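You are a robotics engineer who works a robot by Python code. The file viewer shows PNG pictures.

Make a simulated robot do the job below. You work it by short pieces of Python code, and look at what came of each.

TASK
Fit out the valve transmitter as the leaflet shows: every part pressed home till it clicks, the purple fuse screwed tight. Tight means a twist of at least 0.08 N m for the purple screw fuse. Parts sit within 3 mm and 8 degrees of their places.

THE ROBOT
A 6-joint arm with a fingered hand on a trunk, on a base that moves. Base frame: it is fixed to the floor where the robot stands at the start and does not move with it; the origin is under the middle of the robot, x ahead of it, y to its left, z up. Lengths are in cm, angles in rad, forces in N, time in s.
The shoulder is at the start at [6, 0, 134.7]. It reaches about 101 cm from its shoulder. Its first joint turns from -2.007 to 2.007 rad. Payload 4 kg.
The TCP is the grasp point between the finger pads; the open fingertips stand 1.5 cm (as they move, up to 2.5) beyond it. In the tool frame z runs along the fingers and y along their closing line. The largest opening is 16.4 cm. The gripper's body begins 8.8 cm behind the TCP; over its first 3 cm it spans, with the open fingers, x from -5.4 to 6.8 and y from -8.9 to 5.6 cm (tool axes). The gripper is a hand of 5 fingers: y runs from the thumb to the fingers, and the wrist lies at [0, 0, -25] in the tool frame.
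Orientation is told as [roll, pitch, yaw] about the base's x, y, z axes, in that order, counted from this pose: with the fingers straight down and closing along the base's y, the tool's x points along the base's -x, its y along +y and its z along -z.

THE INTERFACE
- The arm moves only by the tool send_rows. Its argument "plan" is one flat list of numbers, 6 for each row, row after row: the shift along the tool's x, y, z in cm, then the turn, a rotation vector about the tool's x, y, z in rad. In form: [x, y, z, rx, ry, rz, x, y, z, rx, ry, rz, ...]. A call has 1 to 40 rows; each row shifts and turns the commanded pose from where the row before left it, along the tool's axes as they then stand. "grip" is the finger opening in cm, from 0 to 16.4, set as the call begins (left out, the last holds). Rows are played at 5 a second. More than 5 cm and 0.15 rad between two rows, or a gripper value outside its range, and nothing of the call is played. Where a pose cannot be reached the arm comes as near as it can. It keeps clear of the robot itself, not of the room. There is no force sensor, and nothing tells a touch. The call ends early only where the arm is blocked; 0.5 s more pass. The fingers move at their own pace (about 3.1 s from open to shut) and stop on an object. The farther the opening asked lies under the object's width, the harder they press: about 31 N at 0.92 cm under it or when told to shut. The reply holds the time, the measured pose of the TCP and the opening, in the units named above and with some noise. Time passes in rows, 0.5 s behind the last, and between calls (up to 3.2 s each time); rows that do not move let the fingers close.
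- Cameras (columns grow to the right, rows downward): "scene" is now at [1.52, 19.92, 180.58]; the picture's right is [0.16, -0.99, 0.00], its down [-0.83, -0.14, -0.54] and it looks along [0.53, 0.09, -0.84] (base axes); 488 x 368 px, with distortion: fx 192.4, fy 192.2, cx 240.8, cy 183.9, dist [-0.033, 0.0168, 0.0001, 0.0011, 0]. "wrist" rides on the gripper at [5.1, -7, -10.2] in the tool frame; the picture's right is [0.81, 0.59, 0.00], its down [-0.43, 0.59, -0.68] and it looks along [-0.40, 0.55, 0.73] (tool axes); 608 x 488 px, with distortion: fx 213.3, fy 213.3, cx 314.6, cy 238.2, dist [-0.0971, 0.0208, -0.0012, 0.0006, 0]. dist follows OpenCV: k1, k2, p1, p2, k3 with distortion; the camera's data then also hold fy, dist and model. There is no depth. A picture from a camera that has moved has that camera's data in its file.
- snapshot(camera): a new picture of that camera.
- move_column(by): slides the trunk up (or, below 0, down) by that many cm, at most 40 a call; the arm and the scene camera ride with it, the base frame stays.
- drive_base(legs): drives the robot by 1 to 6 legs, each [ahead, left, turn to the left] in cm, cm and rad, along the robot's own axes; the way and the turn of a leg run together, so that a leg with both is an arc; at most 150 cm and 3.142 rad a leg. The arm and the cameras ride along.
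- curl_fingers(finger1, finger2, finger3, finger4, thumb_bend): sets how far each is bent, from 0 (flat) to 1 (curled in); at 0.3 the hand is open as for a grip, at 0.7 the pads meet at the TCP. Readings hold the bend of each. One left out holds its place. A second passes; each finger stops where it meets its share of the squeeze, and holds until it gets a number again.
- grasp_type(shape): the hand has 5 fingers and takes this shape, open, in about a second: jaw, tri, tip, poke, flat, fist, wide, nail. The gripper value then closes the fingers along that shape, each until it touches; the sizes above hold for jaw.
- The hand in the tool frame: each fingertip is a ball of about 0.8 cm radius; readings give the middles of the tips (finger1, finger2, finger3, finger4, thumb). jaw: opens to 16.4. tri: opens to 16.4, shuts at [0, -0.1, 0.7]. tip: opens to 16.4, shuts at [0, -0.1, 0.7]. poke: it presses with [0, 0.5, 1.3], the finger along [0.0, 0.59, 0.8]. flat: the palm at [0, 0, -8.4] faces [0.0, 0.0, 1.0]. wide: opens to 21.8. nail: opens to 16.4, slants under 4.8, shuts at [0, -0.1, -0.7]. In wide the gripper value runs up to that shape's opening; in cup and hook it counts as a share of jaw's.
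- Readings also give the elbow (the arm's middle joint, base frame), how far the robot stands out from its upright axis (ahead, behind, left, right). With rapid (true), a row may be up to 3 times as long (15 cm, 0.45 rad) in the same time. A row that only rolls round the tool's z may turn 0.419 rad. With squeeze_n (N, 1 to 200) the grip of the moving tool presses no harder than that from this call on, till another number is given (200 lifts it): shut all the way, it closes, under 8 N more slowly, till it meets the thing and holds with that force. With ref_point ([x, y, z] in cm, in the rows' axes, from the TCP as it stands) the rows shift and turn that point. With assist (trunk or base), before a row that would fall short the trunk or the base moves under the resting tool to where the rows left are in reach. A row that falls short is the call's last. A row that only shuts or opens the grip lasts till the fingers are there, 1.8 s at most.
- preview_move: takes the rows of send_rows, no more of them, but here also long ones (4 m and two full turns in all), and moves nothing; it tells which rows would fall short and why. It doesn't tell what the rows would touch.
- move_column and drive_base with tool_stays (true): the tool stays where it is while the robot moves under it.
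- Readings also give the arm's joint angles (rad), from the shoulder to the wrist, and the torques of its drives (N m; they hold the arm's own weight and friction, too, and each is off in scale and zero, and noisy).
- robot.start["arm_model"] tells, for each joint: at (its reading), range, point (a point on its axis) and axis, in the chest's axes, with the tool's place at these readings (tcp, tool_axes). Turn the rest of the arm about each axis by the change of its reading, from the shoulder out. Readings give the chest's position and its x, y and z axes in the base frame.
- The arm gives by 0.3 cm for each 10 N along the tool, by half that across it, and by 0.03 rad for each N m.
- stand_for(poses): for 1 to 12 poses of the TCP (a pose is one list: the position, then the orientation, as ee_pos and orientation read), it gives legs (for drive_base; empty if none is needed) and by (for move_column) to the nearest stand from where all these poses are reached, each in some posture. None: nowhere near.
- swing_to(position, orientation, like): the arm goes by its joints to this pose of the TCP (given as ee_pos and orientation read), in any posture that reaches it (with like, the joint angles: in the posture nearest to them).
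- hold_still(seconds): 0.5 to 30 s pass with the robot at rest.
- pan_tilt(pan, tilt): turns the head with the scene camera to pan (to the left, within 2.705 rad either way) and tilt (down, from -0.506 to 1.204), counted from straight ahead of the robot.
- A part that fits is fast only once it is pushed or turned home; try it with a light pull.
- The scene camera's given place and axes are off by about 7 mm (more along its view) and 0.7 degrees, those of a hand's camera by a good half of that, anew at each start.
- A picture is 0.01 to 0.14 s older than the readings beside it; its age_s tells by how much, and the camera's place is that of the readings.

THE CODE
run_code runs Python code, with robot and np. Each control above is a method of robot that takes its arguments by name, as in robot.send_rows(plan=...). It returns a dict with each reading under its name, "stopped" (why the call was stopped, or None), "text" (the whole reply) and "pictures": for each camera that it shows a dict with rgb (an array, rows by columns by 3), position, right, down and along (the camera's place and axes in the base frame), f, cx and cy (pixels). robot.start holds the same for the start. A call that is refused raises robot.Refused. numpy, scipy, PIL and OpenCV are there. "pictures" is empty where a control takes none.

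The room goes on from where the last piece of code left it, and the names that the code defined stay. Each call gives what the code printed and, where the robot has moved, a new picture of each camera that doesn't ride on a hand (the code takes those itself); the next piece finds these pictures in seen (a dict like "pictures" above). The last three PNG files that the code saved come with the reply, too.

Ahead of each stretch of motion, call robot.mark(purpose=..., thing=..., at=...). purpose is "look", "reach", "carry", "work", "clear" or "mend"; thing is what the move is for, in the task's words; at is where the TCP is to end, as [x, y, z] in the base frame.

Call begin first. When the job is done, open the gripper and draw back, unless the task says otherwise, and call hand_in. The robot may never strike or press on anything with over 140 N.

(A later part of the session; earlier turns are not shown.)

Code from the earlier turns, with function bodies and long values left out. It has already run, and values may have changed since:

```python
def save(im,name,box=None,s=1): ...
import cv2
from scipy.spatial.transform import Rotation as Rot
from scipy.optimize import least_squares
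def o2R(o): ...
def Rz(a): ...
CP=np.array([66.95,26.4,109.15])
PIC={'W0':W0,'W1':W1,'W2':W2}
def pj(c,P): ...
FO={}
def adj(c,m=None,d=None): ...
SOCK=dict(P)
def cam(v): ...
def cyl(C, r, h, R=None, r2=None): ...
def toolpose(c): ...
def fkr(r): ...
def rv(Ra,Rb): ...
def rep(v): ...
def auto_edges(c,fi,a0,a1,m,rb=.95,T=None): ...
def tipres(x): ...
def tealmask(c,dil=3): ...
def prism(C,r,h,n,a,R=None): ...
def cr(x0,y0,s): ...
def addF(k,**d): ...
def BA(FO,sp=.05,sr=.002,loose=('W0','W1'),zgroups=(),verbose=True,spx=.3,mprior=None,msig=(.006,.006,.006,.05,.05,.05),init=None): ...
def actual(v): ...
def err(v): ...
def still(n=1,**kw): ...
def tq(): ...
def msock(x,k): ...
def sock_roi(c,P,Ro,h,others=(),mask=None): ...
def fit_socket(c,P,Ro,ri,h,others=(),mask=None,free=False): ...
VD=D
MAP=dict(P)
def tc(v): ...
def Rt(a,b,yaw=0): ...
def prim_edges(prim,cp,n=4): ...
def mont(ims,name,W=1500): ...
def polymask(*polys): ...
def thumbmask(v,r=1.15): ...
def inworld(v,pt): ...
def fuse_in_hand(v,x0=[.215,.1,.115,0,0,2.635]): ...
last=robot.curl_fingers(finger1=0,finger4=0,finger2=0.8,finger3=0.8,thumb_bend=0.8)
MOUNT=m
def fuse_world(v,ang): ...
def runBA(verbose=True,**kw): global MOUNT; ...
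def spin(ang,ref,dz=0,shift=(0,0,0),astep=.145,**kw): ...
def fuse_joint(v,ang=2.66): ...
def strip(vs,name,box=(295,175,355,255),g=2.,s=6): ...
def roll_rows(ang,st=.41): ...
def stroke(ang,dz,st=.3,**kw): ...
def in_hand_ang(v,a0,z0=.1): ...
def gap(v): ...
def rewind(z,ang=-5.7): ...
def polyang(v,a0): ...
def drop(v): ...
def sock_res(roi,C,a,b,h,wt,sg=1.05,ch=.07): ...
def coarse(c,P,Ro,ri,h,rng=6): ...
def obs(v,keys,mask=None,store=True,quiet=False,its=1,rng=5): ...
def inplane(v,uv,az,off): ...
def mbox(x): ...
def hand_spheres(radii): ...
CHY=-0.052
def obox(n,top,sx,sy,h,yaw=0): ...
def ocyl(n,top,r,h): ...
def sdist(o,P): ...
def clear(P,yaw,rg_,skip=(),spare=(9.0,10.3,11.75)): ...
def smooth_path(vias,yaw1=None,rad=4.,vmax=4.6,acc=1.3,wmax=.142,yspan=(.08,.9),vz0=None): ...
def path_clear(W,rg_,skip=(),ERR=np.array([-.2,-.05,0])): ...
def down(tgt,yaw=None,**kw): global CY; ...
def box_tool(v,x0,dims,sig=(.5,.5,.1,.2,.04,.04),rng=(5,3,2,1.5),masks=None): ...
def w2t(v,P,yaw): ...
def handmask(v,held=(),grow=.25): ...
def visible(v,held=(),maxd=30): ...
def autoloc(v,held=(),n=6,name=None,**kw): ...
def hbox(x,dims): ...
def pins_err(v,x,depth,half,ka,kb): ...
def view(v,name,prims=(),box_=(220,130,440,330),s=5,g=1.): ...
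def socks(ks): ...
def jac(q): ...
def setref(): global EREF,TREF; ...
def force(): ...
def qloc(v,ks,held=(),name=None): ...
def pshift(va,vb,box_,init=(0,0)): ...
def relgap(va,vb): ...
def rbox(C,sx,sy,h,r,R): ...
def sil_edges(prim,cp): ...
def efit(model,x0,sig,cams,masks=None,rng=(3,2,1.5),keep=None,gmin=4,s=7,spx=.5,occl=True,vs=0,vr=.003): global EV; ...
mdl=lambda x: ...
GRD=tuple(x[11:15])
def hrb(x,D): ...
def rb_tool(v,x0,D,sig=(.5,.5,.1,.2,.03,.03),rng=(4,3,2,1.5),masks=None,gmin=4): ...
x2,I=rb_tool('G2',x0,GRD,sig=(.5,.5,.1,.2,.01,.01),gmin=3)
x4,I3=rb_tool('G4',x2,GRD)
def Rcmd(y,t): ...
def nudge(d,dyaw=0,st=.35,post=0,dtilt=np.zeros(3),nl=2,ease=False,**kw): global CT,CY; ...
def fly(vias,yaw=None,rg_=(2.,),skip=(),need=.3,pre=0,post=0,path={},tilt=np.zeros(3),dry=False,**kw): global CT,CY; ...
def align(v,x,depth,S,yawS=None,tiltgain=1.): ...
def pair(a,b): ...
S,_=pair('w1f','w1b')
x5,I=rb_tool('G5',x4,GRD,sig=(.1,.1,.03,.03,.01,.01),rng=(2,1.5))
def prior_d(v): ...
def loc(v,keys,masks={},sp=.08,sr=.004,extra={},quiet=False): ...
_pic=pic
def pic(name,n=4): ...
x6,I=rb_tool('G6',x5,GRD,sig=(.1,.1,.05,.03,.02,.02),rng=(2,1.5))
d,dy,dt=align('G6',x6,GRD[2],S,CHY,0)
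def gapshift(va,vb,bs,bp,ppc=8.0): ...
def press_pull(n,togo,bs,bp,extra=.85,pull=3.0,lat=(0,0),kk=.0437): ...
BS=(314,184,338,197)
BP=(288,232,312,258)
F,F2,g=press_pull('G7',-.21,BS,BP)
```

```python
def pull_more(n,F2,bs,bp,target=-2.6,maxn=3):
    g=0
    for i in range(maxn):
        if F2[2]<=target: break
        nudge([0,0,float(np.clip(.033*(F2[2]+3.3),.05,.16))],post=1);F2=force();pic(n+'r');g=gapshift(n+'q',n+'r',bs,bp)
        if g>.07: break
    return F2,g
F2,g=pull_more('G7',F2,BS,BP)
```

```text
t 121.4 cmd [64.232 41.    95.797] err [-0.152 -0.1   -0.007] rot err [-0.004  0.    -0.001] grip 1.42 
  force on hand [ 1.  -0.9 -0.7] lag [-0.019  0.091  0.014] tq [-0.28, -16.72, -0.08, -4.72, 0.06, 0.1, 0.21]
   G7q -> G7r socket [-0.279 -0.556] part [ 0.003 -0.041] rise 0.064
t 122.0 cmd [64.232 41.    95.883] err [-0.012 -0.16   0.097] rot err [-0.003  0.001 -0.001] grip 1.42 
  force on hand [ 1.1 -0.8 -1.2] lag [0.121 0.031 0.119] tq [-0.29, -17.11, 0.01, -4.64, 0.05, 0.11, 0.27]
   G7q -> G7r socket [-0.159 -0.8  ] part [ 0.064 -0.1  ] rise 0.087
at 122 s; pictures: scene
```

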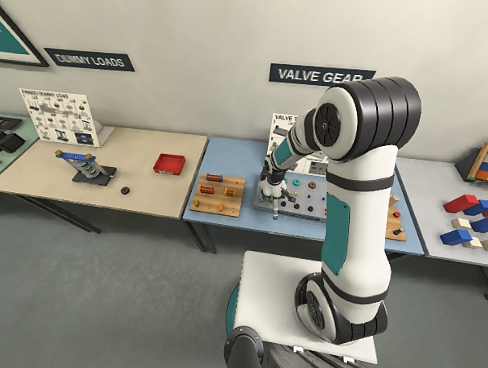

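```python
PIC['G7r0']=PIC['G7r'];nudge([0,0,.1],post=1);F2=force();pic('G7s');g=gapshift('G7q','G7s',BS,BP)
for v in('G7p','G7q','G7s'):
    x6,I=rb_tool(v,x5,GRD,sig=(.1,.1,.05,.03,.02,.02),rng=(2,1.5));qloc(v,['k3','r2'],[hrb(x6,GRD)]);d,dy,dt=align(v,x6,GRD[2],S,CHY,1)
strip(['G6','G7q','G7s'],'c.png',box=(300,178,345,225),g=1.5,s=11)
```

```text
t 122.6 cmd [64.232 41.    95.983] err [-0.182 -0.12   0.187] rot err [-0.004  0.    -0.001] grip 1.42 
  force on hand [ 1.1 -0.2 -0.5] lag [-0.049  0.071  0.209] tq [-0.08, -17.01, 0.11, -4.16, -0.02, 0.15, 0.22]
   G7q -> G7s socket [-0.075 -1.689] part [ 0.089 -0.129] rise 0.195
G7p in hand [-0.237 -0.096 -0.47   0.026 -0.047  0.009] (0.19, 56)
loc G7p ['k3', 'r2'] [-0.006 -0.     0.023] [ 0.503 -0.013 -0.122] prior [-0.027 -0.037 -0.034] res px [-0.2  0.2  0.3 -0.4]
to go [-0.448 -0.199  0.374] dyaw -0.0333 dtilt [ 0.006  0.005 -0.   ]
G7q in hand [-0.219 -0.074 -0.47   0.029 -0.048  0.005] (0.18, 55)
loc G7q ['k3', 'r2'] [-0.007  0.001  0.02 ] [ 0.565  0.084 -0.175] prior [ 0.039  0.049 -0.007] res px [-0.2  0.3  0.3 -0.5]
to go [-0.372 -0.169  0.095] dyaw -0.0349 dtilt [ 0.007  0.004 -0.   ]
G7s in hand [-0.208 -0.084 -0.468  0.037 -0.046  0.005] (0.22, 55)
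loc G7s ['k3', 'r2'] [-0.007  0.001  0.022] [ 0.488  0.113 -0.047] prior [-0.052  0.079  0.092] res px [-0.2  0.3  0.3 -0.5]
to go [-0.334 -0.115 -0.24 ] dyaw -0.0423 dtilt [ 0.006  0.005 -0.   ]
at 123 s; pictures: scene, c.png
```

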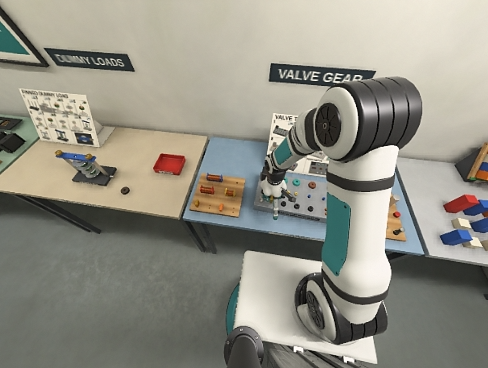

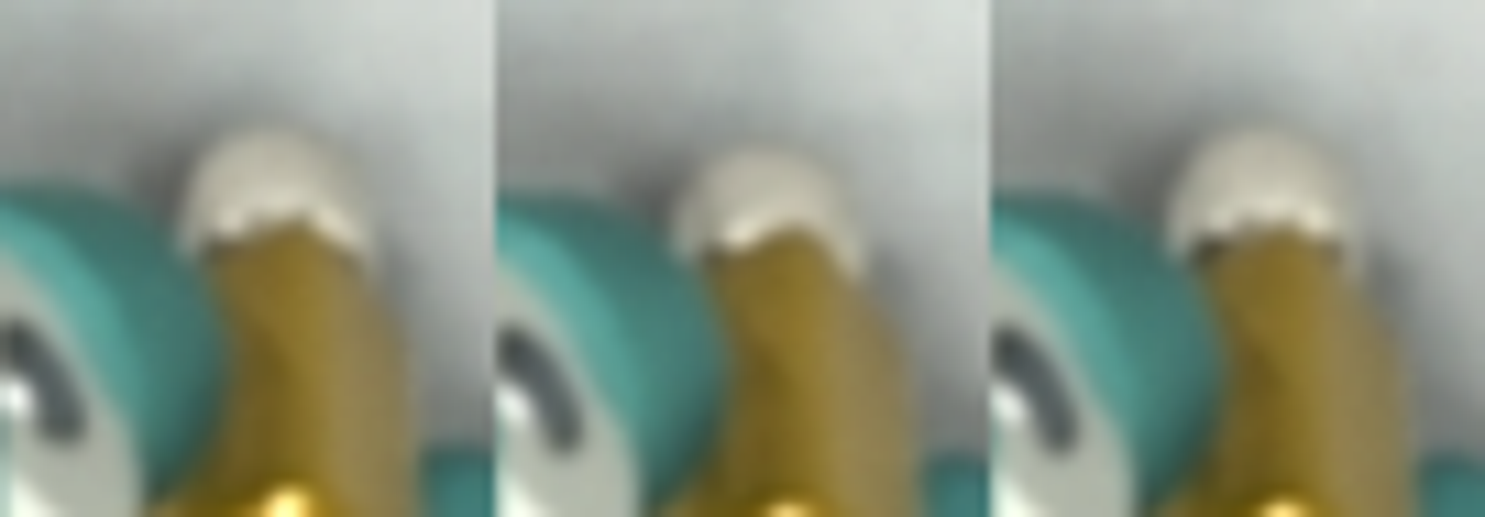

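```python
for v in('G7p','G7q','G7s'): drop(v)
robot.mark(purpose='mend',thing='gold part (first)',at=[64.3,40.7,95.6])
nudge([0,0,.8],st=.5);pic('G8');x8,I=rb_tool('G8',x5,GRD,sig=(.1,.1,.05,.03,.02,.02),rng=(2,1.5));rs=qloc('G8',['k3','r2'],[hrb(x8,GRD)],name='b.png');d,dy,dt=align('G8',x8,GRD[2],S,CHY,1)
nudge([0,0,95.4-CP[2]],st=.4);force();pic('G9');gapshift('G7q','G9',BS,BP)
nudge([0,0,94.25-CP[2]],st=.3,post=1);F=force();pic('G10p');gapshift('G7q','G10p',BS,BP);print(last['fingertips'])
strip(['G7q','G9','G10p'],'c.png',box=(285,175,350,260),g=1.4,s=7)
```

```text
t 123.3 cmd [64.232 41.    96.783] err [-0.122 -0.17  -0.033] rot err [-0.004  0.    -0.001] grip 1.42 
G8 in hand [-0.21  -0.074 -0.473  0.029 -0.047  0.01 ] (0.25, 54)
loc G8 ['k3', 'r2'] [-0.007  0.001  0.021] [ 0.453  0.04  -0.133] prior [-0.009  0.017  0.02 ] res px [-0.3  0.3  0.3 -0.6]
to go [-0.312 -0.091 -0.962] dyaw -0.0339 dtilt [ 0.007  0.002 -0.   ]
t 124.5 cmd [64.232 41.    95.4  ] err [-0.092 -0.08  -0.04 ] rot err [-0.004  0.    -0.001] grip 1.43 
  force on hand [-0.   0.3  3.3] lag [ 0.041  0.111 -0.019] tq [0.2, -14.86, -0.43, -4.39, -0.11, 0.02, 0.29]
   G7q -> G9 socket [ 0.329 -0.097] part [-0.026  0.215] rise 0.039
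t 125.5 cmd [64.232 41.    94.25 ] err [-0.012 -0.07   1.   ] rot err [-0.004 -0.005 -0.002] grip 1.48 
  force on hand [-0.9 -2.3 26.4] lag [0.121 0.121 1.021] tq [-0.79, -6.08, 0.27, -0.15, 0.22, -0.55, 0.21]
   G7q -> G10p socket [0.57  0.451] part [-0.797  1.183] rise 0.092
[[8.93, -2.92, 0.49], [0.63, 1.01, 0.49], [-0.53, 1.1, 0.49], [-8.96, -2.93, 0.59], [0.04, -1.32, 0.56]]
at 126 s; pictures: scene, b.png, c.png
```

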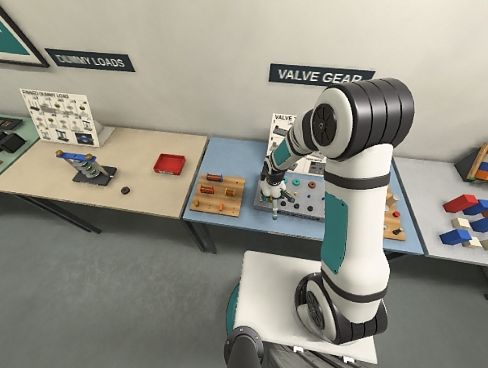

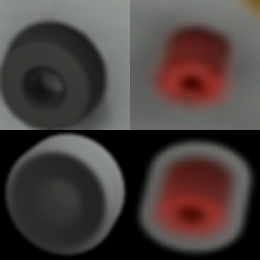

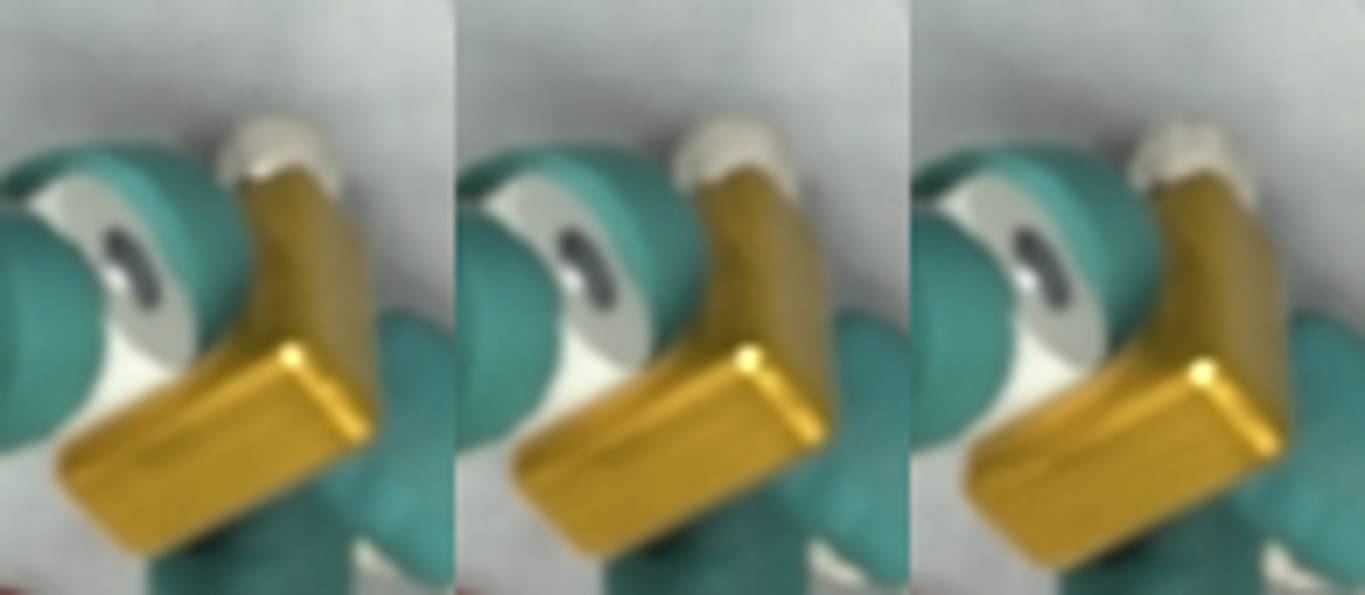

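```python
drop('G8');robot.mark(purpose='work',thing='gold part (first)',at=[64.3,40.7,95.6])
nudge([0,0,95.5-CP[2]],st=.3,post=1);F2=force();pic('G10q');gapshift('G7q','G10q',BS,BP)
F2,g=pull_more('G10',F2,BS,BP)
strip(['G7q','G10q','G10r' if 'G10r' in PIC else 'G10q'],'c.png',box=(285,175,350,260),g=1.4,s=7)
```

```text
t 126.8 cmd [64.232 41.    95.5  ] err [-0.142 -0.16  -0.12 ] rot err [-0.002  0.001 -0.001] grip 1.46 
  force on hand [ 2.5  0.1 -2.2] lag [-0.009  0.031 -0.099] tq [-0.02, -17.23, -0.54, -3.71, 0.03, 0.51, 0.23]
   G7q -> G10q socket [ 0.286 -0.19 ] part [-0.497  0.386] rise 0.072
t 127.3 cmd [64.232 41.    95.55 ] err [-0.152 -0.16  -0.16 ] rot err [-0.003 -0.001 -0.001] grip 1.46 
  force on hand [ 2.8  0.6 -1.3] lag [-0.019  0.031 -0.139] tq [-0.02, -16.48, -0.2, -3.39, -0.02, 0.65, 0.24]
   G10q -> G10r socket [0.024 0.155] part [-0.08   0.046] rise -0.014
t 127.8 cmd [64.232 41.    95.616] err [-0.152 -0.18  -0.226] rot err [-0.003 -0.001 -0.001] grip 1.45 
  force on hand [ 3.3  2.9 -3.7] lag [-0.019  0.011 -0.205] tq [1.35, -17.33, 0.15, -3.06, -0.18, 0.99, 0.33]
   G10q -> G10r socket [0.081 0.079] part [0.089 0.126] rise 0.006
at 128 s; pictures: scene, c.png
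```

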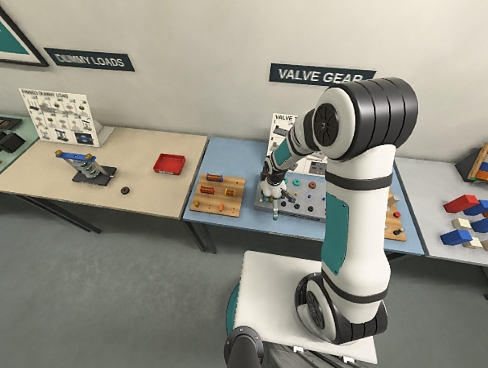

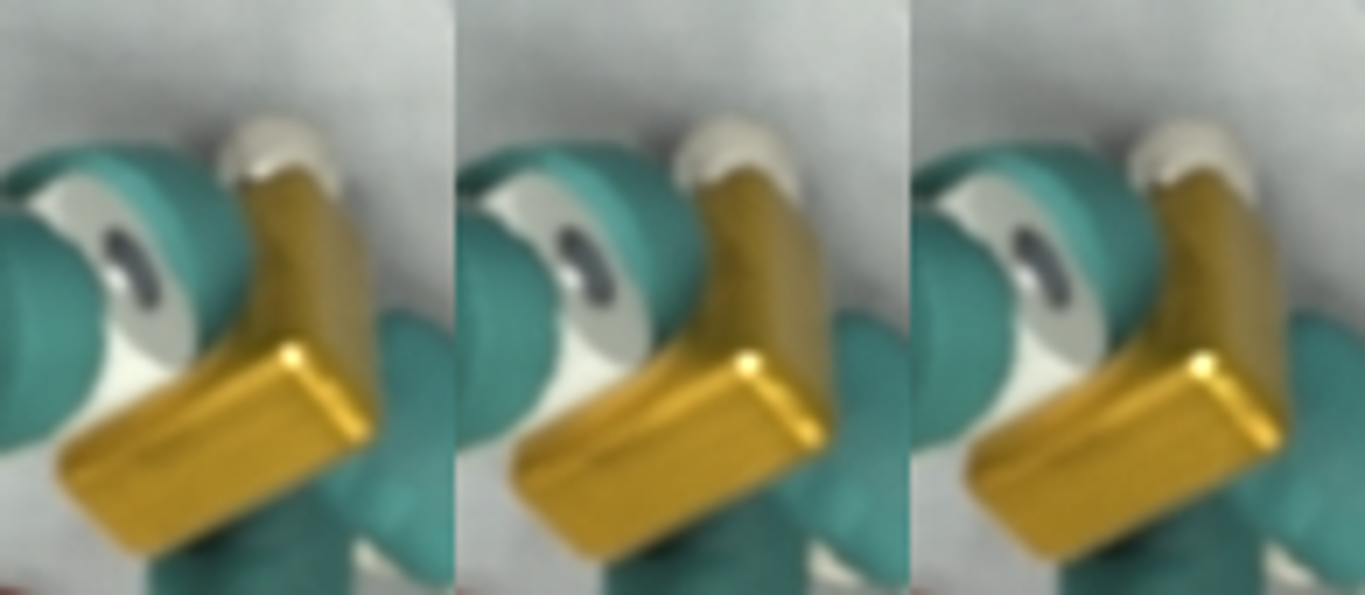

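```python
nudge([.08,.06,.04],post=1);F2=force();pic('G10s');g=gapshift('G10q','G10s',BS,BP)
strip(['G10q','G10s'],'c.png',box=(300,178,345,225),g=1.5,s=11)
```

```text
t 128.5 cmd [64.312 41.06  95.656] err [-0.242 -0.13  -0.196] rot err [-0.002  0.001 -0.001] grip 1.45 
  force on hand [ 0.4 -0.2 -1.8] lag [-0.109  0.061 -0.175] tq [-0.68, -16.68, -0.06, -5.48, -0.14, 0.1, 0.3]
   G10q -> G10s socket [-0.153 -0.658] part [ 0.189 -0.052] rise 0.076
at 129 s; pictures: scene, c.png
```

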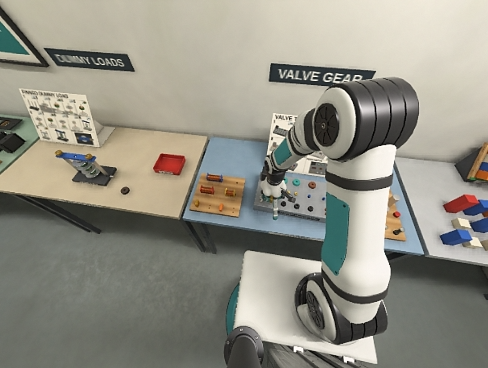

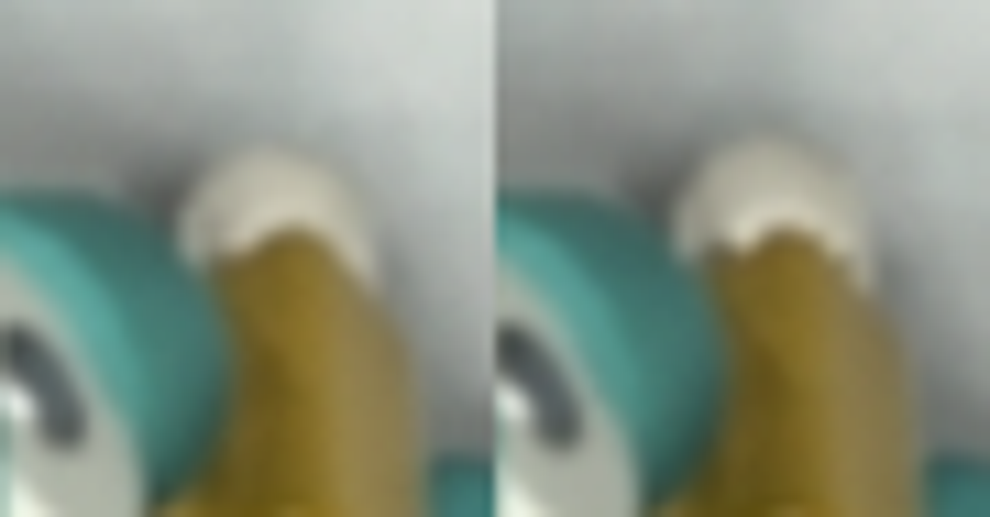

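```python
r=still(1,grip=0,squeeze_n=4);force();pic('G11');print(r['fingertips']);gapshift('G10s','G11',BS,BP)
nudge([0,0,.4],st=.2,post=1);force();pic('G12');print(last['fingertips']);gapshift('G11','G12',BS,BP)
strip(['G10s','G11','G12'],'c.png',box=(285,175,350,260),g=1.4,s=7)
```

```text
t 129.2 cmd [64.312 41.06  95.656] err [-0.222 -0.11  -0.196] rot err [-0.002  0.001 -0.001] grip 1.3 
  force on hand [ 0.8 -1.  -2.3] lag [-0.089  0.081 -0.175] tq [-0.98, -17.13, 0.25, -5.4, -0.03, 0.07, 0.26]
[[8.83, -2.89, 0.61], [0.72, 1.1, 0.6], [-0.58, 1.09, 0.62], [-8.86, -2.88, 0.6], [-0.03, -1.38, 0.5]]
   G10s -> G11 socket [-0.131  0.02 ] part [-0.274 -1.328] rise -0.168
t 130.3 cmd [64.312 41.06  96.056] err [-0.132 -0.23  -0.156] rot err [-0.002  0.001 -0.001] grip 1.33 
  force on hand [ 0.1 -0.8 -0.7] lag [ 0.001 -0.039 -0.135] tq [-0.74, -16.51, -0.46, -5.48, -0.06, -0.05, 0.24]
[[9.52, -3.13, 0.16], [0.71, 1.22, 0.63], [-0.61, 1.23, 0.56], [-9.48, -3.1, 0.21], [0.0, -1.5, 0.59]]
   G11 -> G12 socket [ 0.485 -2.227] part [-0.269 -1.594] rise 0.079
at 130 s; pictures: scene, c.png
```

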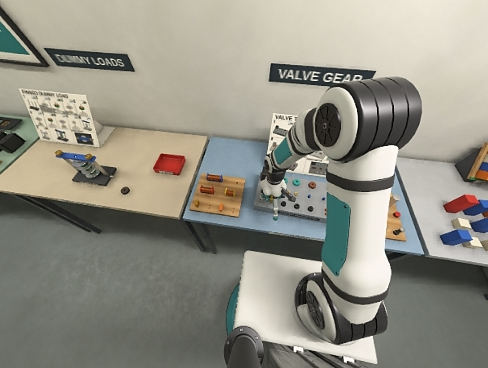

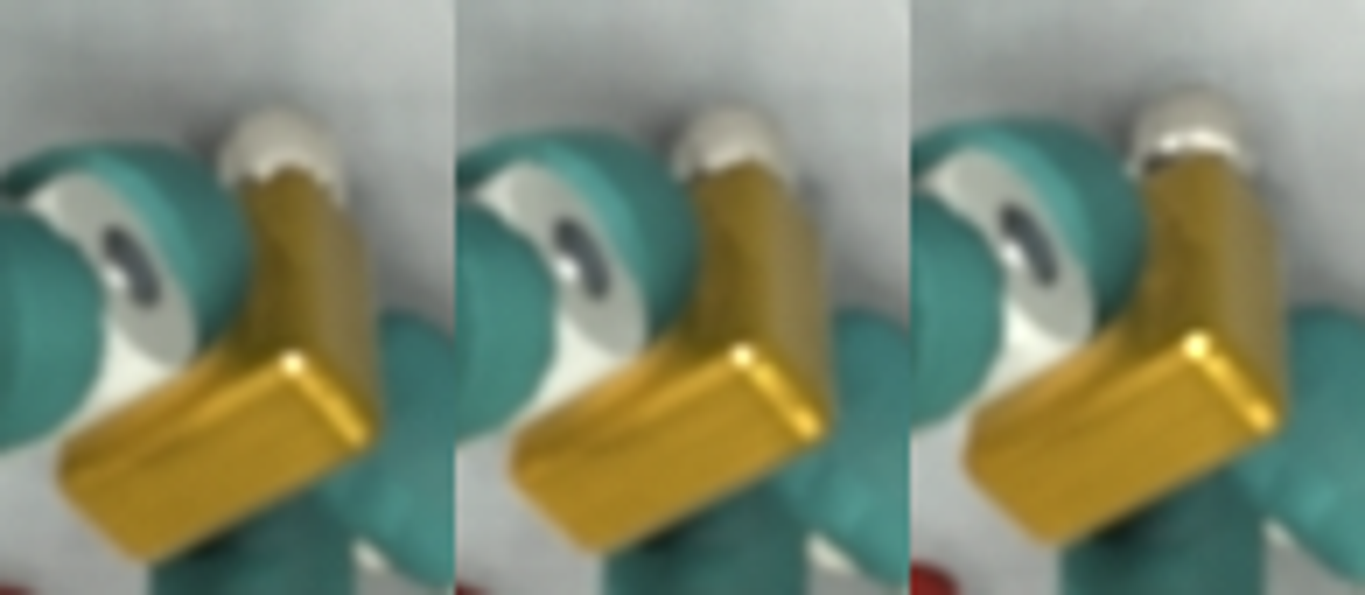

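```python
for v in('G4','G5'): VD[v]=VD[v]
mdl=lambda x:[cyl(x[:3],x[3],x[4],r2=x[5]),cyl(x[:3],x[6],.001)]
x,e,I=efit(mdl,[*MAP['k3'],1.08,1.2,1.15,.5],[.3,.3,.3,.3,.5,.3,.2],[cam(v) for v in('G4','G5','F6','L1')],occl=False,vs=.03,vr=.001,gmin=2,keep=lambda pi,e:pi==0 or(e[0]=='t' and e[2]=='t'));print(x,x[:3]-MAP['k3'],e);mont(I,'a.png')
save(np.hstack([np.clip(PIC[v]['rgb'][b[1]:b[3],b[0]:b[2]]*2.2,0,255).astype(np.uint8) for v,b in(('G4',(240,90,300,150)),('G5',(238,105,298,165)),('F6',(345,132,405,192)))]),'b.png',None,8)
```

```text
[64.01  34.772 92.878  1.047  1.113  1.25   0.493] [0.013 0.011 0.091] (0.12, 409)
at 130 s; pictures: a.png, b.png
```

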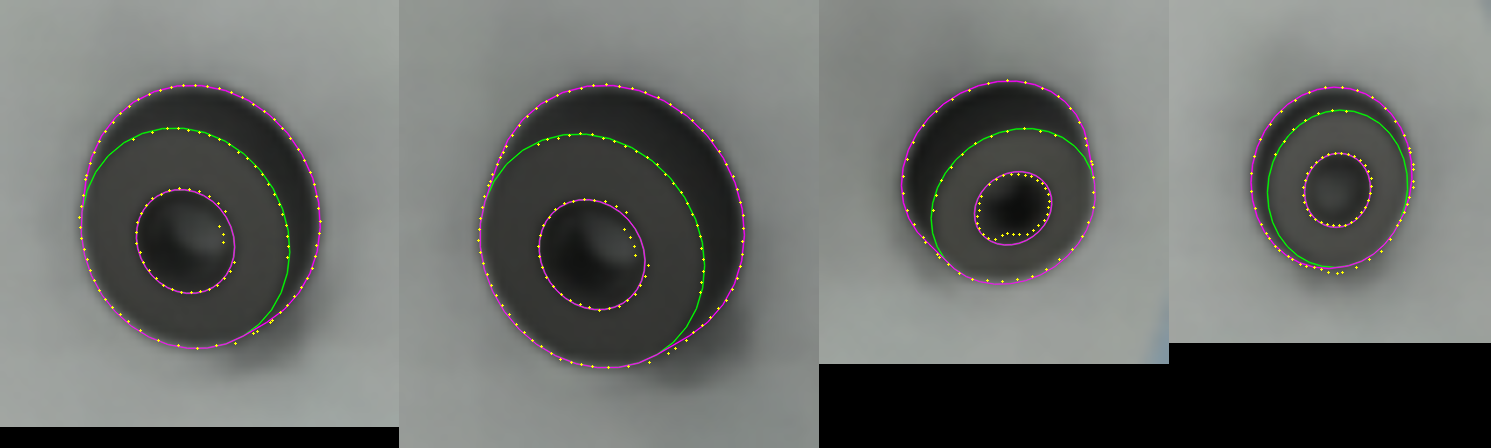

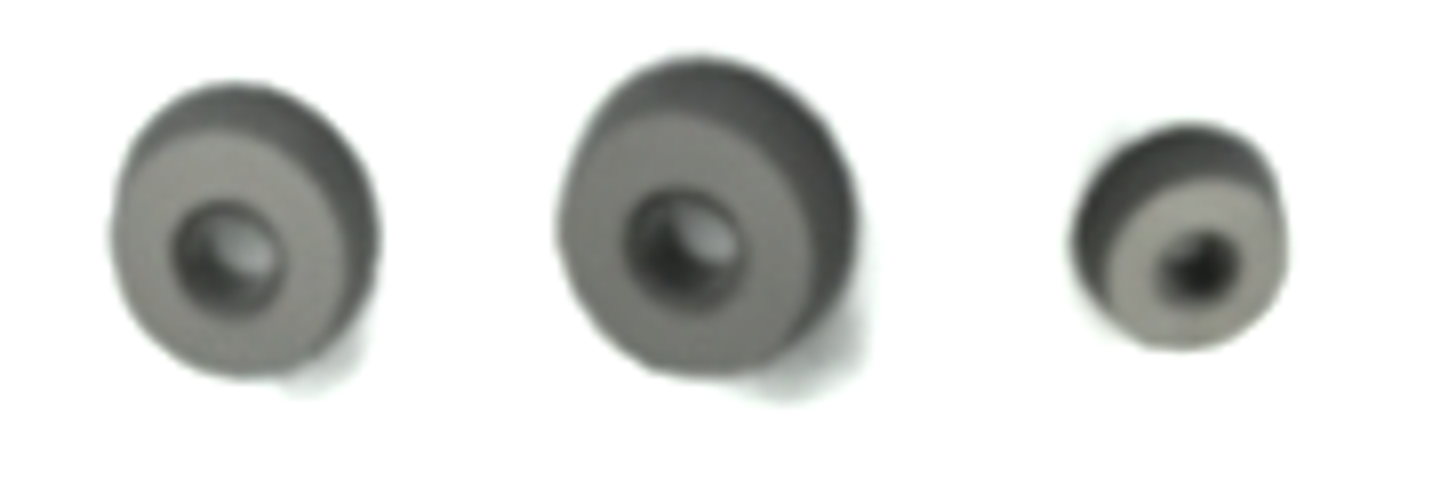

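```python
_obs=obs
class Dummy: pass
def obs(v,keys,mask=None,store=True,quiet=False,its=1,rng=5):
    rois=[]
    for k in keys:
        if k[0]!='k': rois+=_obs(v,[k],mask,store,quiet,its,rng);continue
        z=MAP[k][2];mdl=lambda x:[cyl([x[0],x[1],z],1.047,1.1,r2=1.25),cyl([x[0],x[1],z],.49,.001)]
        x,e,I=efit(lambda x:[('sil',)+mdl(x)[0][1:]],MAP[k][:2],[1,1],[cam(v)],masks=[mask],rng=(max(rng,3),3),gmin=6)
        x,e,I=efit(mdl,x,[1,1],[cam(v)],masks=[mask],occl=False,gmin=2,rng=(1.5,1.5),keep=lambda pi,e:pi==0 or(e[0]=='t' and e[2]=='t'))
        if store: FO[k][v]=pj(cam(v),[x[0],x[1],z])[0]
        d=Dummy();d.img=d.model=I[0].astype(float);rois.append(d)
        if not quiet: print('  ',k,x-MAP[k][:2],e)
    return rois
for k in('k1','k2','k3'):
    MAP[k][2]=92.88
    for v in list(FO[k]):
        if v in('F18','F22'): FO[k].pop(v);continue
        obs(v,[k],quiet=True)
runBA(False,loose=('W0','W1'),sr=.004)
for k in SOCK: print(k,MAP[k])
S,_=pair('w1f','w1b')
robot.mark(purpose='mend',thing='gold part (first)',at=[64.3,40.7,95.6])
still(1,grip=0,squeeze_n=30);nudge([0,0,.7],st=.4,post=1);pic('G13');setref();print(last['fingertips'])
x8,I=rb_tool('G13',x5,GRD,sig=(.2,.2,.05,.05,.04,.04),rng=(3,2,1.5));rs=qloc('G13',['k3','r2'],[hrb(x8,GRD)],name='b.png');d,dy,dt=align('G13',x8,GRD[2],S,CHY,1);mont(I,'a.png')
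```

```text
cam in tool [-0.255 -0.237  0.399]
pur [69.278  9.504 92.847]
o1f [61.936 15.369 92.87 ]
o1b [64.124 15.257 92.863]
b1 [69.582 16.09  92.906]
b2 [69.921 22.843 92.899]
brown [76.717 21.109 92.934]
t1 [77.118 28.909 92.821]
t2 [77.437 35.096 92.825]
y1 [70.211 29.131 92.914]
y2 [70.386 32.743 92.912]
r1 [70.712 38.868 92.99 ]
r2 [70.953 44.02  92.991]
k1 [63.39  22.39  92.908]
k2 [63.674 28.55  92.909]
k3 [63.984 34.736 92.908]
w1b [64.965 40.687 92.896]
w1f [63.569 40.764 92.893]
w2b [65.192 45.199 92.897]
w2f [63.798 45.264 92.897]
white [76.231 12.14  92.943]
o2f [61.679 10.394 92.867]
o2b [63.878 10.288 92.848]
t 131.0 cmd [64.312 41.06  96.056] err [-0.142 -0.23  -0.166] rot err [-0.002  0.001 -0.001] grip 1.33 
t 131.8 cmd [64.312 41.06  96.756] err [-0.232 -0.11  -0.136] rot err [-0.002  0.001 -0.001] grip 1.33 
[[9.02, -2.98, 0.54], [0.53, 1.02, 0.41], [-0.44, 1.13, 0.63], [-9.01, -2.93, 0.46], [-0.03, -1.3, 0.53]]
G13 in hand [-0.254 -0.005 -0.471  0.046 -0.034  0.032] (0.3, 59)
loc G13 ['k3', 'r2'] [ 0.002 -0.     0.   ] [-0.067  0.052  0.084] prior [-0.041  0.041  0.048] res px [ 0.  -0.1  0.   0.1]
to go [-0.126 -0.232 -1.146] dyaw -0.0293 dtilt [ 0.011 -0.021  0.   ]
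at 132 s; pictures: scene, b.png, a.png
```

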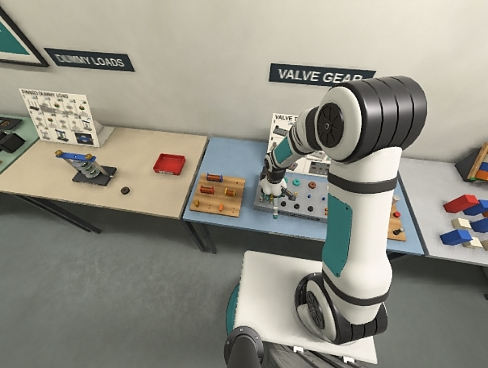

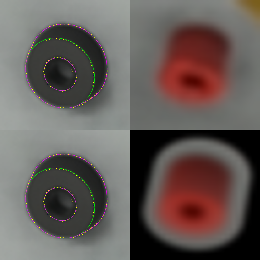

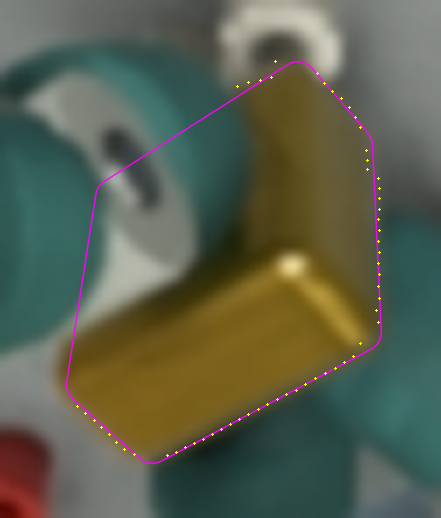

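```python
def tmask(v,r=1.02):
    c=PIC[v];im=c['rgb'].astype(float);T=np.array(c['r']['fingertips'][4]);t=tc(v);m=np.ones((488,608),np.uint8)
    for a in np.linspace(0,1,8):
        Q=T+[0,.1,0]+a*np.array([0,-2.4,-3.]);u=pj(t,Q)[0];cv2.circle(m,(int(round(u[0])),int(round(u[1]))),int(round(213*r/np.linalg.norm(Q-t['position']))),0,-1)
    return m.astype(float)
vs_=['G2','G4','G13'];P0=[x2,x4,x8]
def mdl(x): return [hrb(x[4+6*i:10+6*i],x[:4]) for i in range(3)]
# fit each view's own pose with shared size
def efit_multi(x0,sig,views,mdl1,nshared,rng=(2,2,1.5),masks=None,gmin=3):
    x=np.array(x0,float)
    class K_:pass
    cams=[]
    for i,v in enumerate(views):
        c=dict(tc(v));c['position']=c['position']+[1000*i,0,0];cams.append(c)
    def model(x):
        out=[]
        for i in range(len(views)):
            p=mdl1(x[nshared+6*i:nshared+6*i+6],x[:nshared]);out.append((p[0],p[1]+[1000*i,0,0],p[2]+[1000*i,0,0])+tuple(p[3:]))
        return out
    return cams,model
res=[]
for th in(1.2,1.3,1.4,1.5):
  for L in (2.6,2.7):
    D=(L,th,3.13,.17);row=[]
    for v,p0 in zip(vs_,P0):
        x,e,I=efit(lambda x:[hrb(x,D)],p0,(.3,.3,.15,.05,.05 if v!='G2' else .01,.05 if v!='G2' else .01),[tc(v)],masks=[tmask(v)],rng=(2,2,1.5),gmin=3);row.append((np.round(x,2).tolist(),e))
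    print(D,*row,sep='\n    ')
strip(vs_,'c.png',box=(285,190,350,260),g=1.5,s=7)
```

```text
(2.6, 1.2, 3.13, 0.17)
    ([0.02, 0.02, -0.58, 0.01, 0.0, -0.01], (0.14, 71))
    ([-0.15, -0.17, -0.56, 0.03, -0.05, 0.01], (0.22, 56))
    ([-0.18, -0.07, -0.61, 0.06, -0.01, 0.04], (0.24, 59))
(2.7, 1.2, 3.13, 0.17)
    ([-0.03, 0.11, -0.46, 0.01, 0.0, -0.01], (0.2, 73))
    ([-0.19, -0.11, -0.49, 0.03, -0.05, -0.0], (0.14, 59))
    ([-0.22, -0.01, -0.54, 0.06, 0.0, 0.03], (0.15, 61))
(2.6, 1.3, 3.13, 0.17)
    ([-0.03, 0.08, -0.46, 0.01, -0.0, -0.0], (0.21, 74))
    ([-0.18, -0.22, -0.54, 0.03, -0.09, 0.01], (0.18, 59))
    ([-0.19, -0.14, -0.63, 0.05, -0.03, 0.04], (0.25, 59))
(2.7, 1.3, 3.13, 0.17)
    ([-0.08, 0.18, -0.34, 0.01, -0.0, -0.01], (0.11, 73))
    ([-0.23, -0.14, -0.44, 0.02, -0.08, 0.0], (0.13, 60))
    ([-0.23, -0.07, -0.54, 0.05, -0.02, 0.04], (0.15, 62))
(2.6, 1.4, 3.13, 0.17)
    ([-0.04, 0.09, -0.39, 0.02, -0.0, -0.0], (0.24, 72))
    ([-0.22, -0.25, -0.5, 0.03, -0.12, 0.02], (0.2, 58))
    ([-0.21, -0.18, -0.59, 0.05, -0.06, 0.05], (0.25, 60))
(2.7, 1.4, 3.13, 0.17)
    ([-0.13, 0.21, -0.25, 0.01, -0.0, -0.01], (0.16, 74))
    ([-0.26, -0.16, -0.39, 0.02, -0.11, 0.0], (0.15, 59))
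    ([-0.28, -0.08, -0.48, 0.05, -0.05, 0.04], (0.11, 62))
(2.6, 1.5, 3.13, 0.17)
    ([-0.04, 0.03, -0.4, 0.03, -0.0, -0.0], (0.21, 62))
    ([-0.18, -0.31, -0.52, 0.03, -0.09, 0.01], (0.17, 56))
    ([-0.24, -0.23, -0.57, 0.04, -0.09, 0.05], (0.18, 58))
(2.7, 1.5, 3.13, 0.17)
    ([-0.1, 0.1, -0.32, 0.02, -0.0, -0.01], (0.1, 60))
    ([-0.23, -0.22, -0.42, 0.02, -0.08, -0.0], (0.13, 55))
    ([-0.3, -0.12, -0.44, 0.05, -0.08, 0.05], (0.09, 60))
at 132 s; pictures: c.png
```

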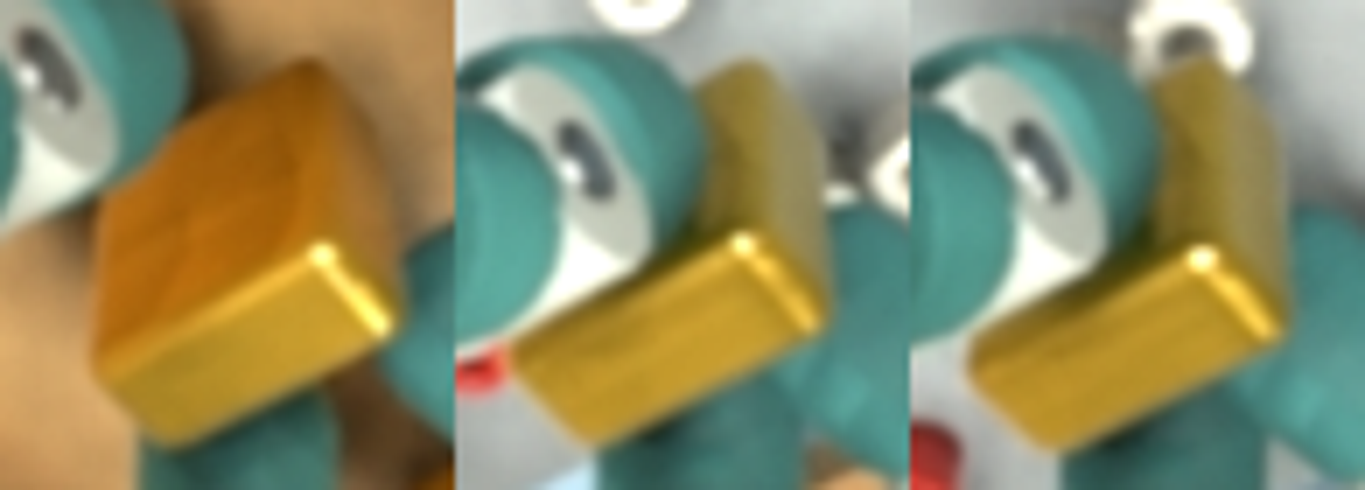

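```python
GRD=(2.69,1.29,3.13,.17);xg=np.array([-.25,-.05,-.5,.04,-.018,.045])
d,dy,dt=align('G13',xg,GRD[2],S,CHY,1)
nudge([d[0],d[1],0],dy,dtilt=dt);nudge([0,0,d[2]+.05],st=.35);force();pic('G14')
qloc('G14',['k3','r2'],[hrb(xg,GRD)]);align('G14',xg,GRD[2],S,CHY,1)
nudge([0,0,-1.05],st=.3,post=1);F=force();pic('G15');gapshift('G14','G15',BS,BP)
nudge([0,0,.04*(F[2]-5)],st=.3,post=1);F=force();pic('G16');gapshift('G14','G16',BS,BP)
r=still(2,grip=0,squeeze_n=2.5);force();pic('G17');print(r['fingertips']);gapshift('G16','G17',BS,BP)
nudge([0,0,.65],st=.2,post=1);force();pic('G18');print(last['fingertips']);gapshift('G17','G18',BS,BP)
strip(['G14','G15','G16'],'b.png',box=(285,175,350,260),g=1.4,s=7)
strip(['G16','G17','G18'],'c.png',box=(285,175,350,260),g=1.4,s=7)
```

```text
to go [-0.109 -0.183 -1.179] dyaw -0.023 dtilt [ 0.026 -0.035  0.   ]
t 132.4 cmd [64.202 40.877 96.756] err [-0.132 -0.147 -0.036] rot err [-0.001  0.006 -0.003] grip 1.33 
t 133.5 cmd [64.202 40.877 95.627] err [-0.162 -0.007  0.043] rot err [-0.001  0.006 -0.001] grip 1.34 
  force on hand [0.1 0.6 2.6] lag [0.069 0.103 0.179] tq [0.42, -15.95, -0.43, -4.43, -0.04, 0.2, 0.29]
loc G14 ['k3', 'r2'] [-0.001 -0.001  0.   ] [-0.001 -0.088  0.094] prior [ 0.009 -0.037  0.066] res px [-0.1 -0.1  0.1  0.1]
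to go [ 0.008 -0.044 -0.162] dyaw -0.0013 dtilt [-0.001 -0.005  0.   ]
t 134.8 cmd [64.202 40.877 94.577] err [ 0.028 -0.057  0.743] rot err [-0.     0.001 -0.001] grip 1.43 
  force on hand [-1.6  2.7 20.3] lag [0.259 0.053 0.879] tq [1.06, -9.45, -0.63, -0.6, -0.31, 0.11, 0.36]
   G14 -> G15 socket [-0.137  1.97 ] part [0.165 1.459] rise -0.064
t 135.7 cmd [64.202 40.877 95.188] err [-0.112 -0.007  0.122] rot err [ 0.002  0.    -0.001] grip 1.43 
  force on hand [0.7 3.  8.5] lag [0.119 0.103 0.259] tq [0.88, -13.52, -0.22, -2.02, -0.29, 0.58, 0.26]
   G14 -> G16 socket [-0.342  1.795] part [0.243 1.094] rise -0.088
t 136.6 cmd [64.202 40.877 95.188] err [-0.212 -0.077  0.352] rot err [ 0.002  0.    -0.001] grip 1.25 
  force on hand [-0.5  3.6  9.3] lag [0.019 0.033 0.489] tq [1.84, -13.19, -0.22, -2.6, -0.3, 0.41, 0.25]
[[8.92, -2.97, 0.53], [0.66, 1.18, 0.6], [-0.7, 1.15, 0.51], [-8.86, -2.93, 0.51], [0.03, -1.39, 0.68]]
   G16 -> G17 socket [ 0.613 -0.431] part [ 0.213 -1.205] rise -0.097
t 137.8 cmd [64.202 40.877 95.838] err [-0.152 -0.097 -0.118] rot err [-0.     0.003 -0.001] grip 1.24 
  force on hand [0.9 2.  1. ] lag [0.079 0.013 0.019] tq [0.3, -16.6, -0.61, -3.81, -0.23, 0.47, 0.35]
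[[10.15, -3.35, -0.17], [0.74, 1.33, 0.67], [-0.7, 1.25, 0.74], [-10.3, -3.37, -0.34], [0.02, -1.36, 0.6]]
   G17 -> G18 socket [-0.581 -0.925] part [-0.34  -1.969] rise -0.131
at 138 s; pictures: scene, b.png, c.png
```

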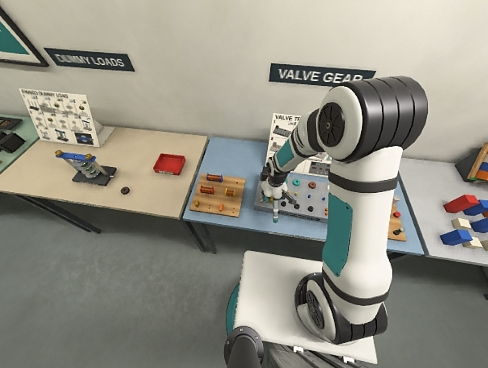

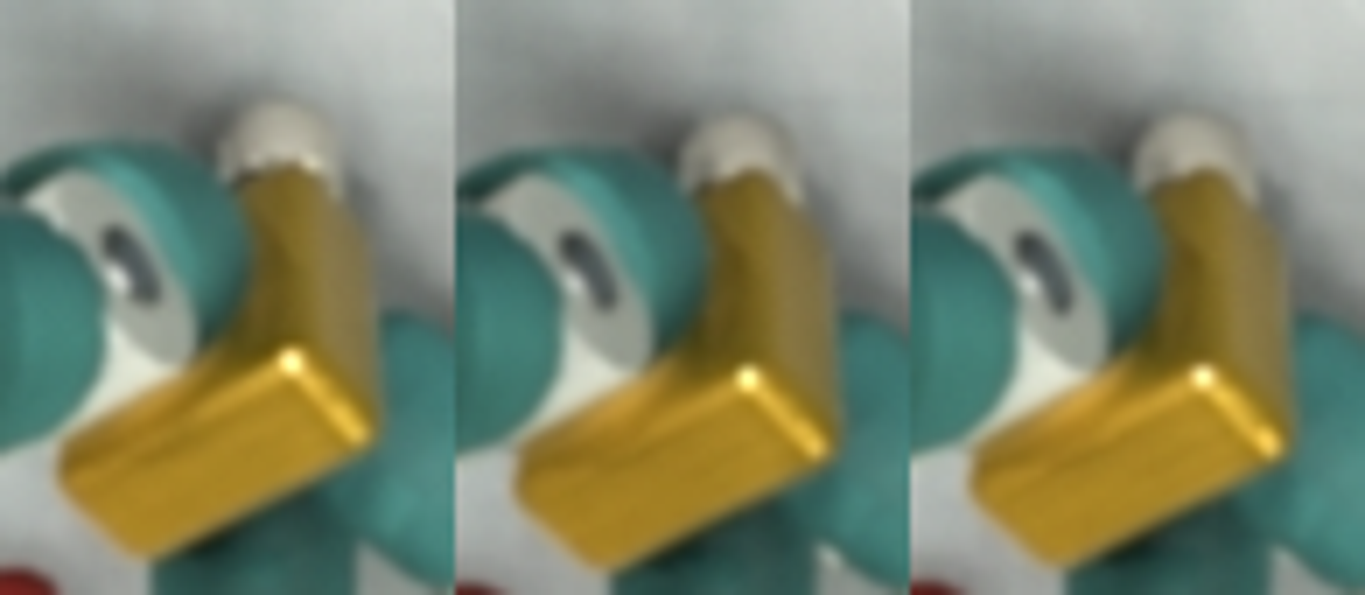

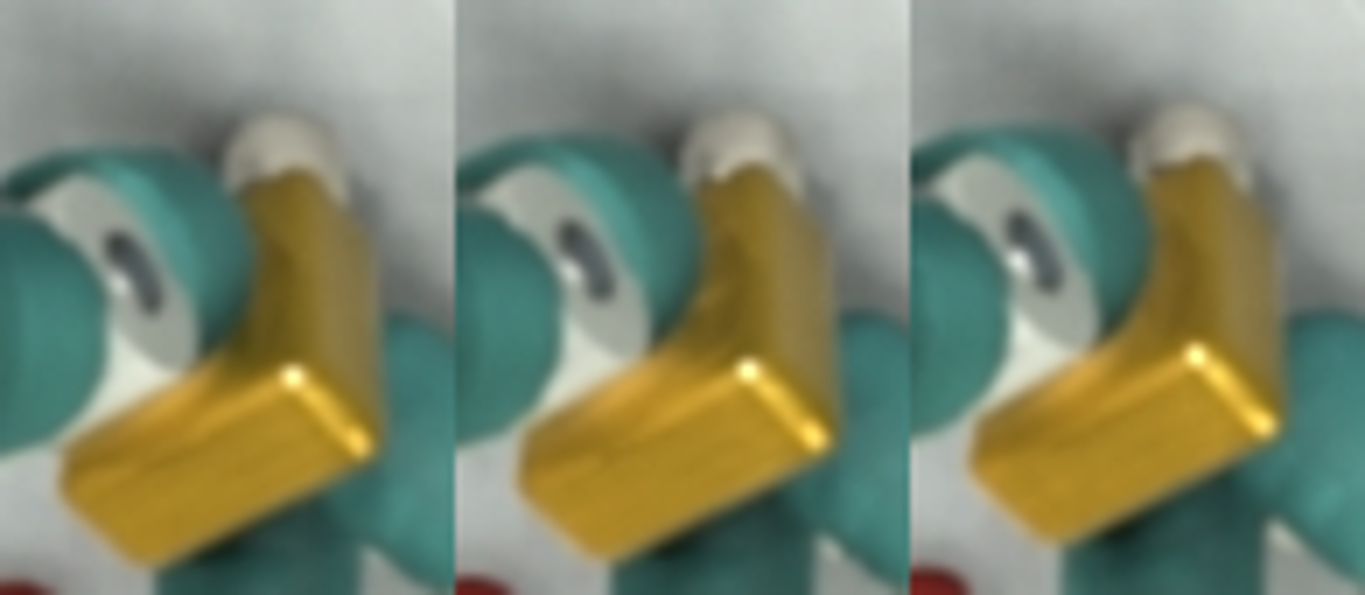

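```python
nudge([0,0,.5],st=.17,post=1);force();pic('G19');print(last['fingertips']);gapshift('G18','G19',BS,BP)
strip(['G17','G18','G19'],'c.png',box=(285,170,350,260),g=1.4,s=7)
```

```text
t 138.9 cmd [64.202 40.877 96.338] err [-0.232 -0.147 -0.128] rot err [-0.     0.003 -0.001] grip 1.32 
  force on hand [0.2 2.7 0.3] lag [-0.001 -0.037  0.009] tq [1.04, -16.78, -0.34, -4.41, -0.27, 0.41, 0.3]
[[10.2, -3.35, -0.27], [0.74, 1.33, 0.67], [-0.71, 1.35, 0.71], [-10.3, -3.37, -0.34], [0.02, -1.36, 0.6]]
   G18 -> G19 socket [ 0.937 -3.339] part [ 2.176 -2.547] rise 0.099
at 139 s; pictures: scene, c.png
```

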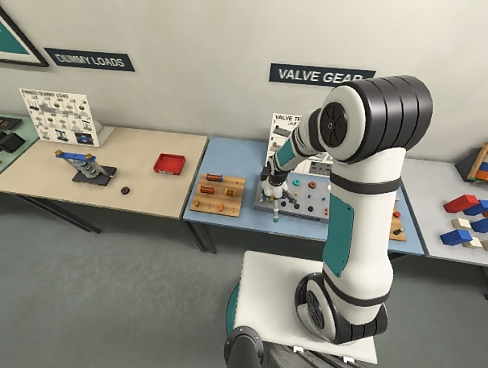

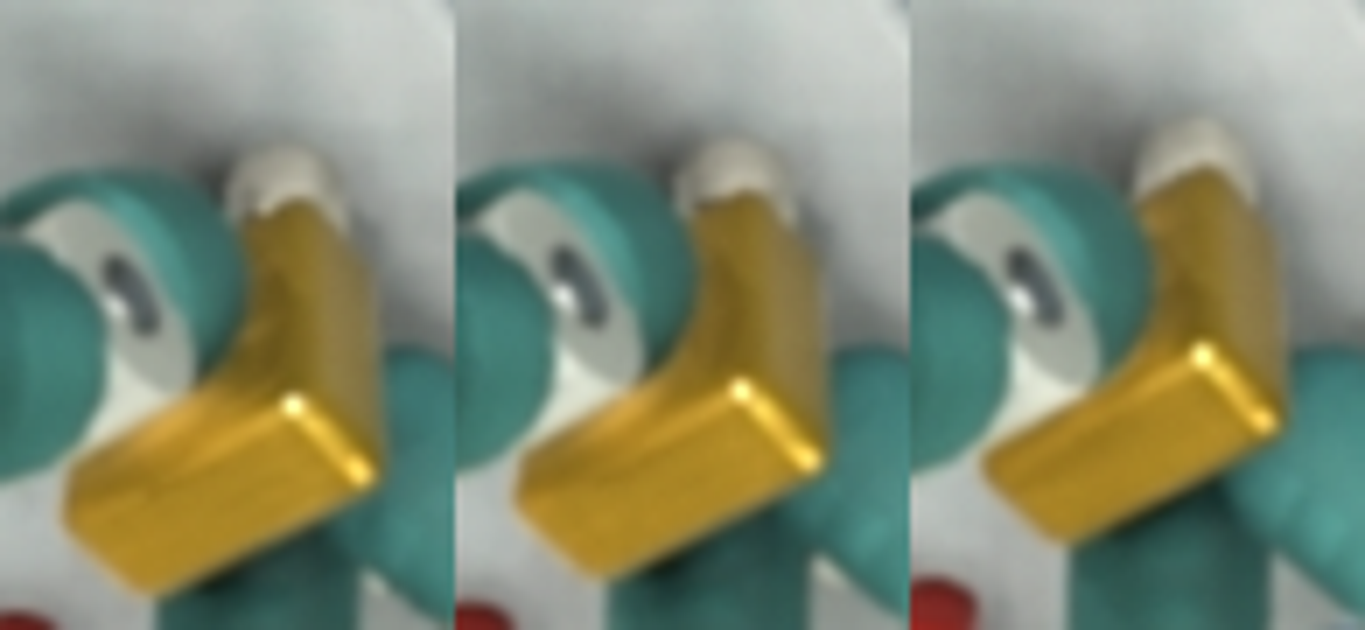

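```python
r=still(2,grip=2.6,squeeze_n=30);force();pic('G20');print(r['fingertips'])
gapshift('G19','G20',(314,181,338,193),(312,215,342,236))
for v in('G19','G20'):
    qloc(v,['k3','r2'],[hrb(xg,GRD)])
    x,e,I=efit(lambda x:[rbox(S+x[:3],*GRD,Rot.from_rotvec([x[4],x[5],0]).as_matrix()@Rz(x[3]))],[0,0,3.13,CHY,0,0],[.2,.2,.2,.05,.05,.05],[cam(v)],masks=[tmask(v)],gmin=3);print(v,x,e);mont(I,v+'.png')
strip(['G19','G20'],'c.png',box=(285,170,350,260),g=1.4,s=8)
```

```text
t 140.3 cmd [64.202 40.877 96.338] err [-0.212 -0.227  0.082] rot err [-0.001  0.001  0.   ] grip 2.7 
  force on hand [-0.6 -0.5  1.1] lag [ 0.019 -0.117  0.219] tq [0.24, -16.45, -0.17, -5.63, 0.05, -0.02, 0.22]
[[11.21, -3.67, -0.97], [1.27, 1.72, 0.61], [-1.21, 1.76, 0.66], [-11.02, -3.65, -1.01], [-0.01, -2.11, 0.5]]
   G19 -> G20 socket [-0.257 -0.309] part [ 0.931 -0.018] rise 0.036
loc G19 ['k3', 'r2'] [ 0.    -0.001 -0.001] [-0.039 -0.003  0.129] prior [-0.026 -0.002  0.116] res px [ 0. -0. -0.  0.]
G19 [-0.007  0.026  3.164 -0.053  0.001 -0.014] (0.16, 57)
loc G20 ['k3', 'r2'] [ 0.001 -0.003 -0.001] [0.058 0.032 0.048] prior [0.048 0.01  0.04 ] res px [ 0.   0.  -0.1  0. ]
G20 [-0.053 -0.     3.273 -0.053 -0.003 -0.02 ] (0.24, 63)
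at 140 s; pictures: scene, G19.png, G20.png, c.png
```

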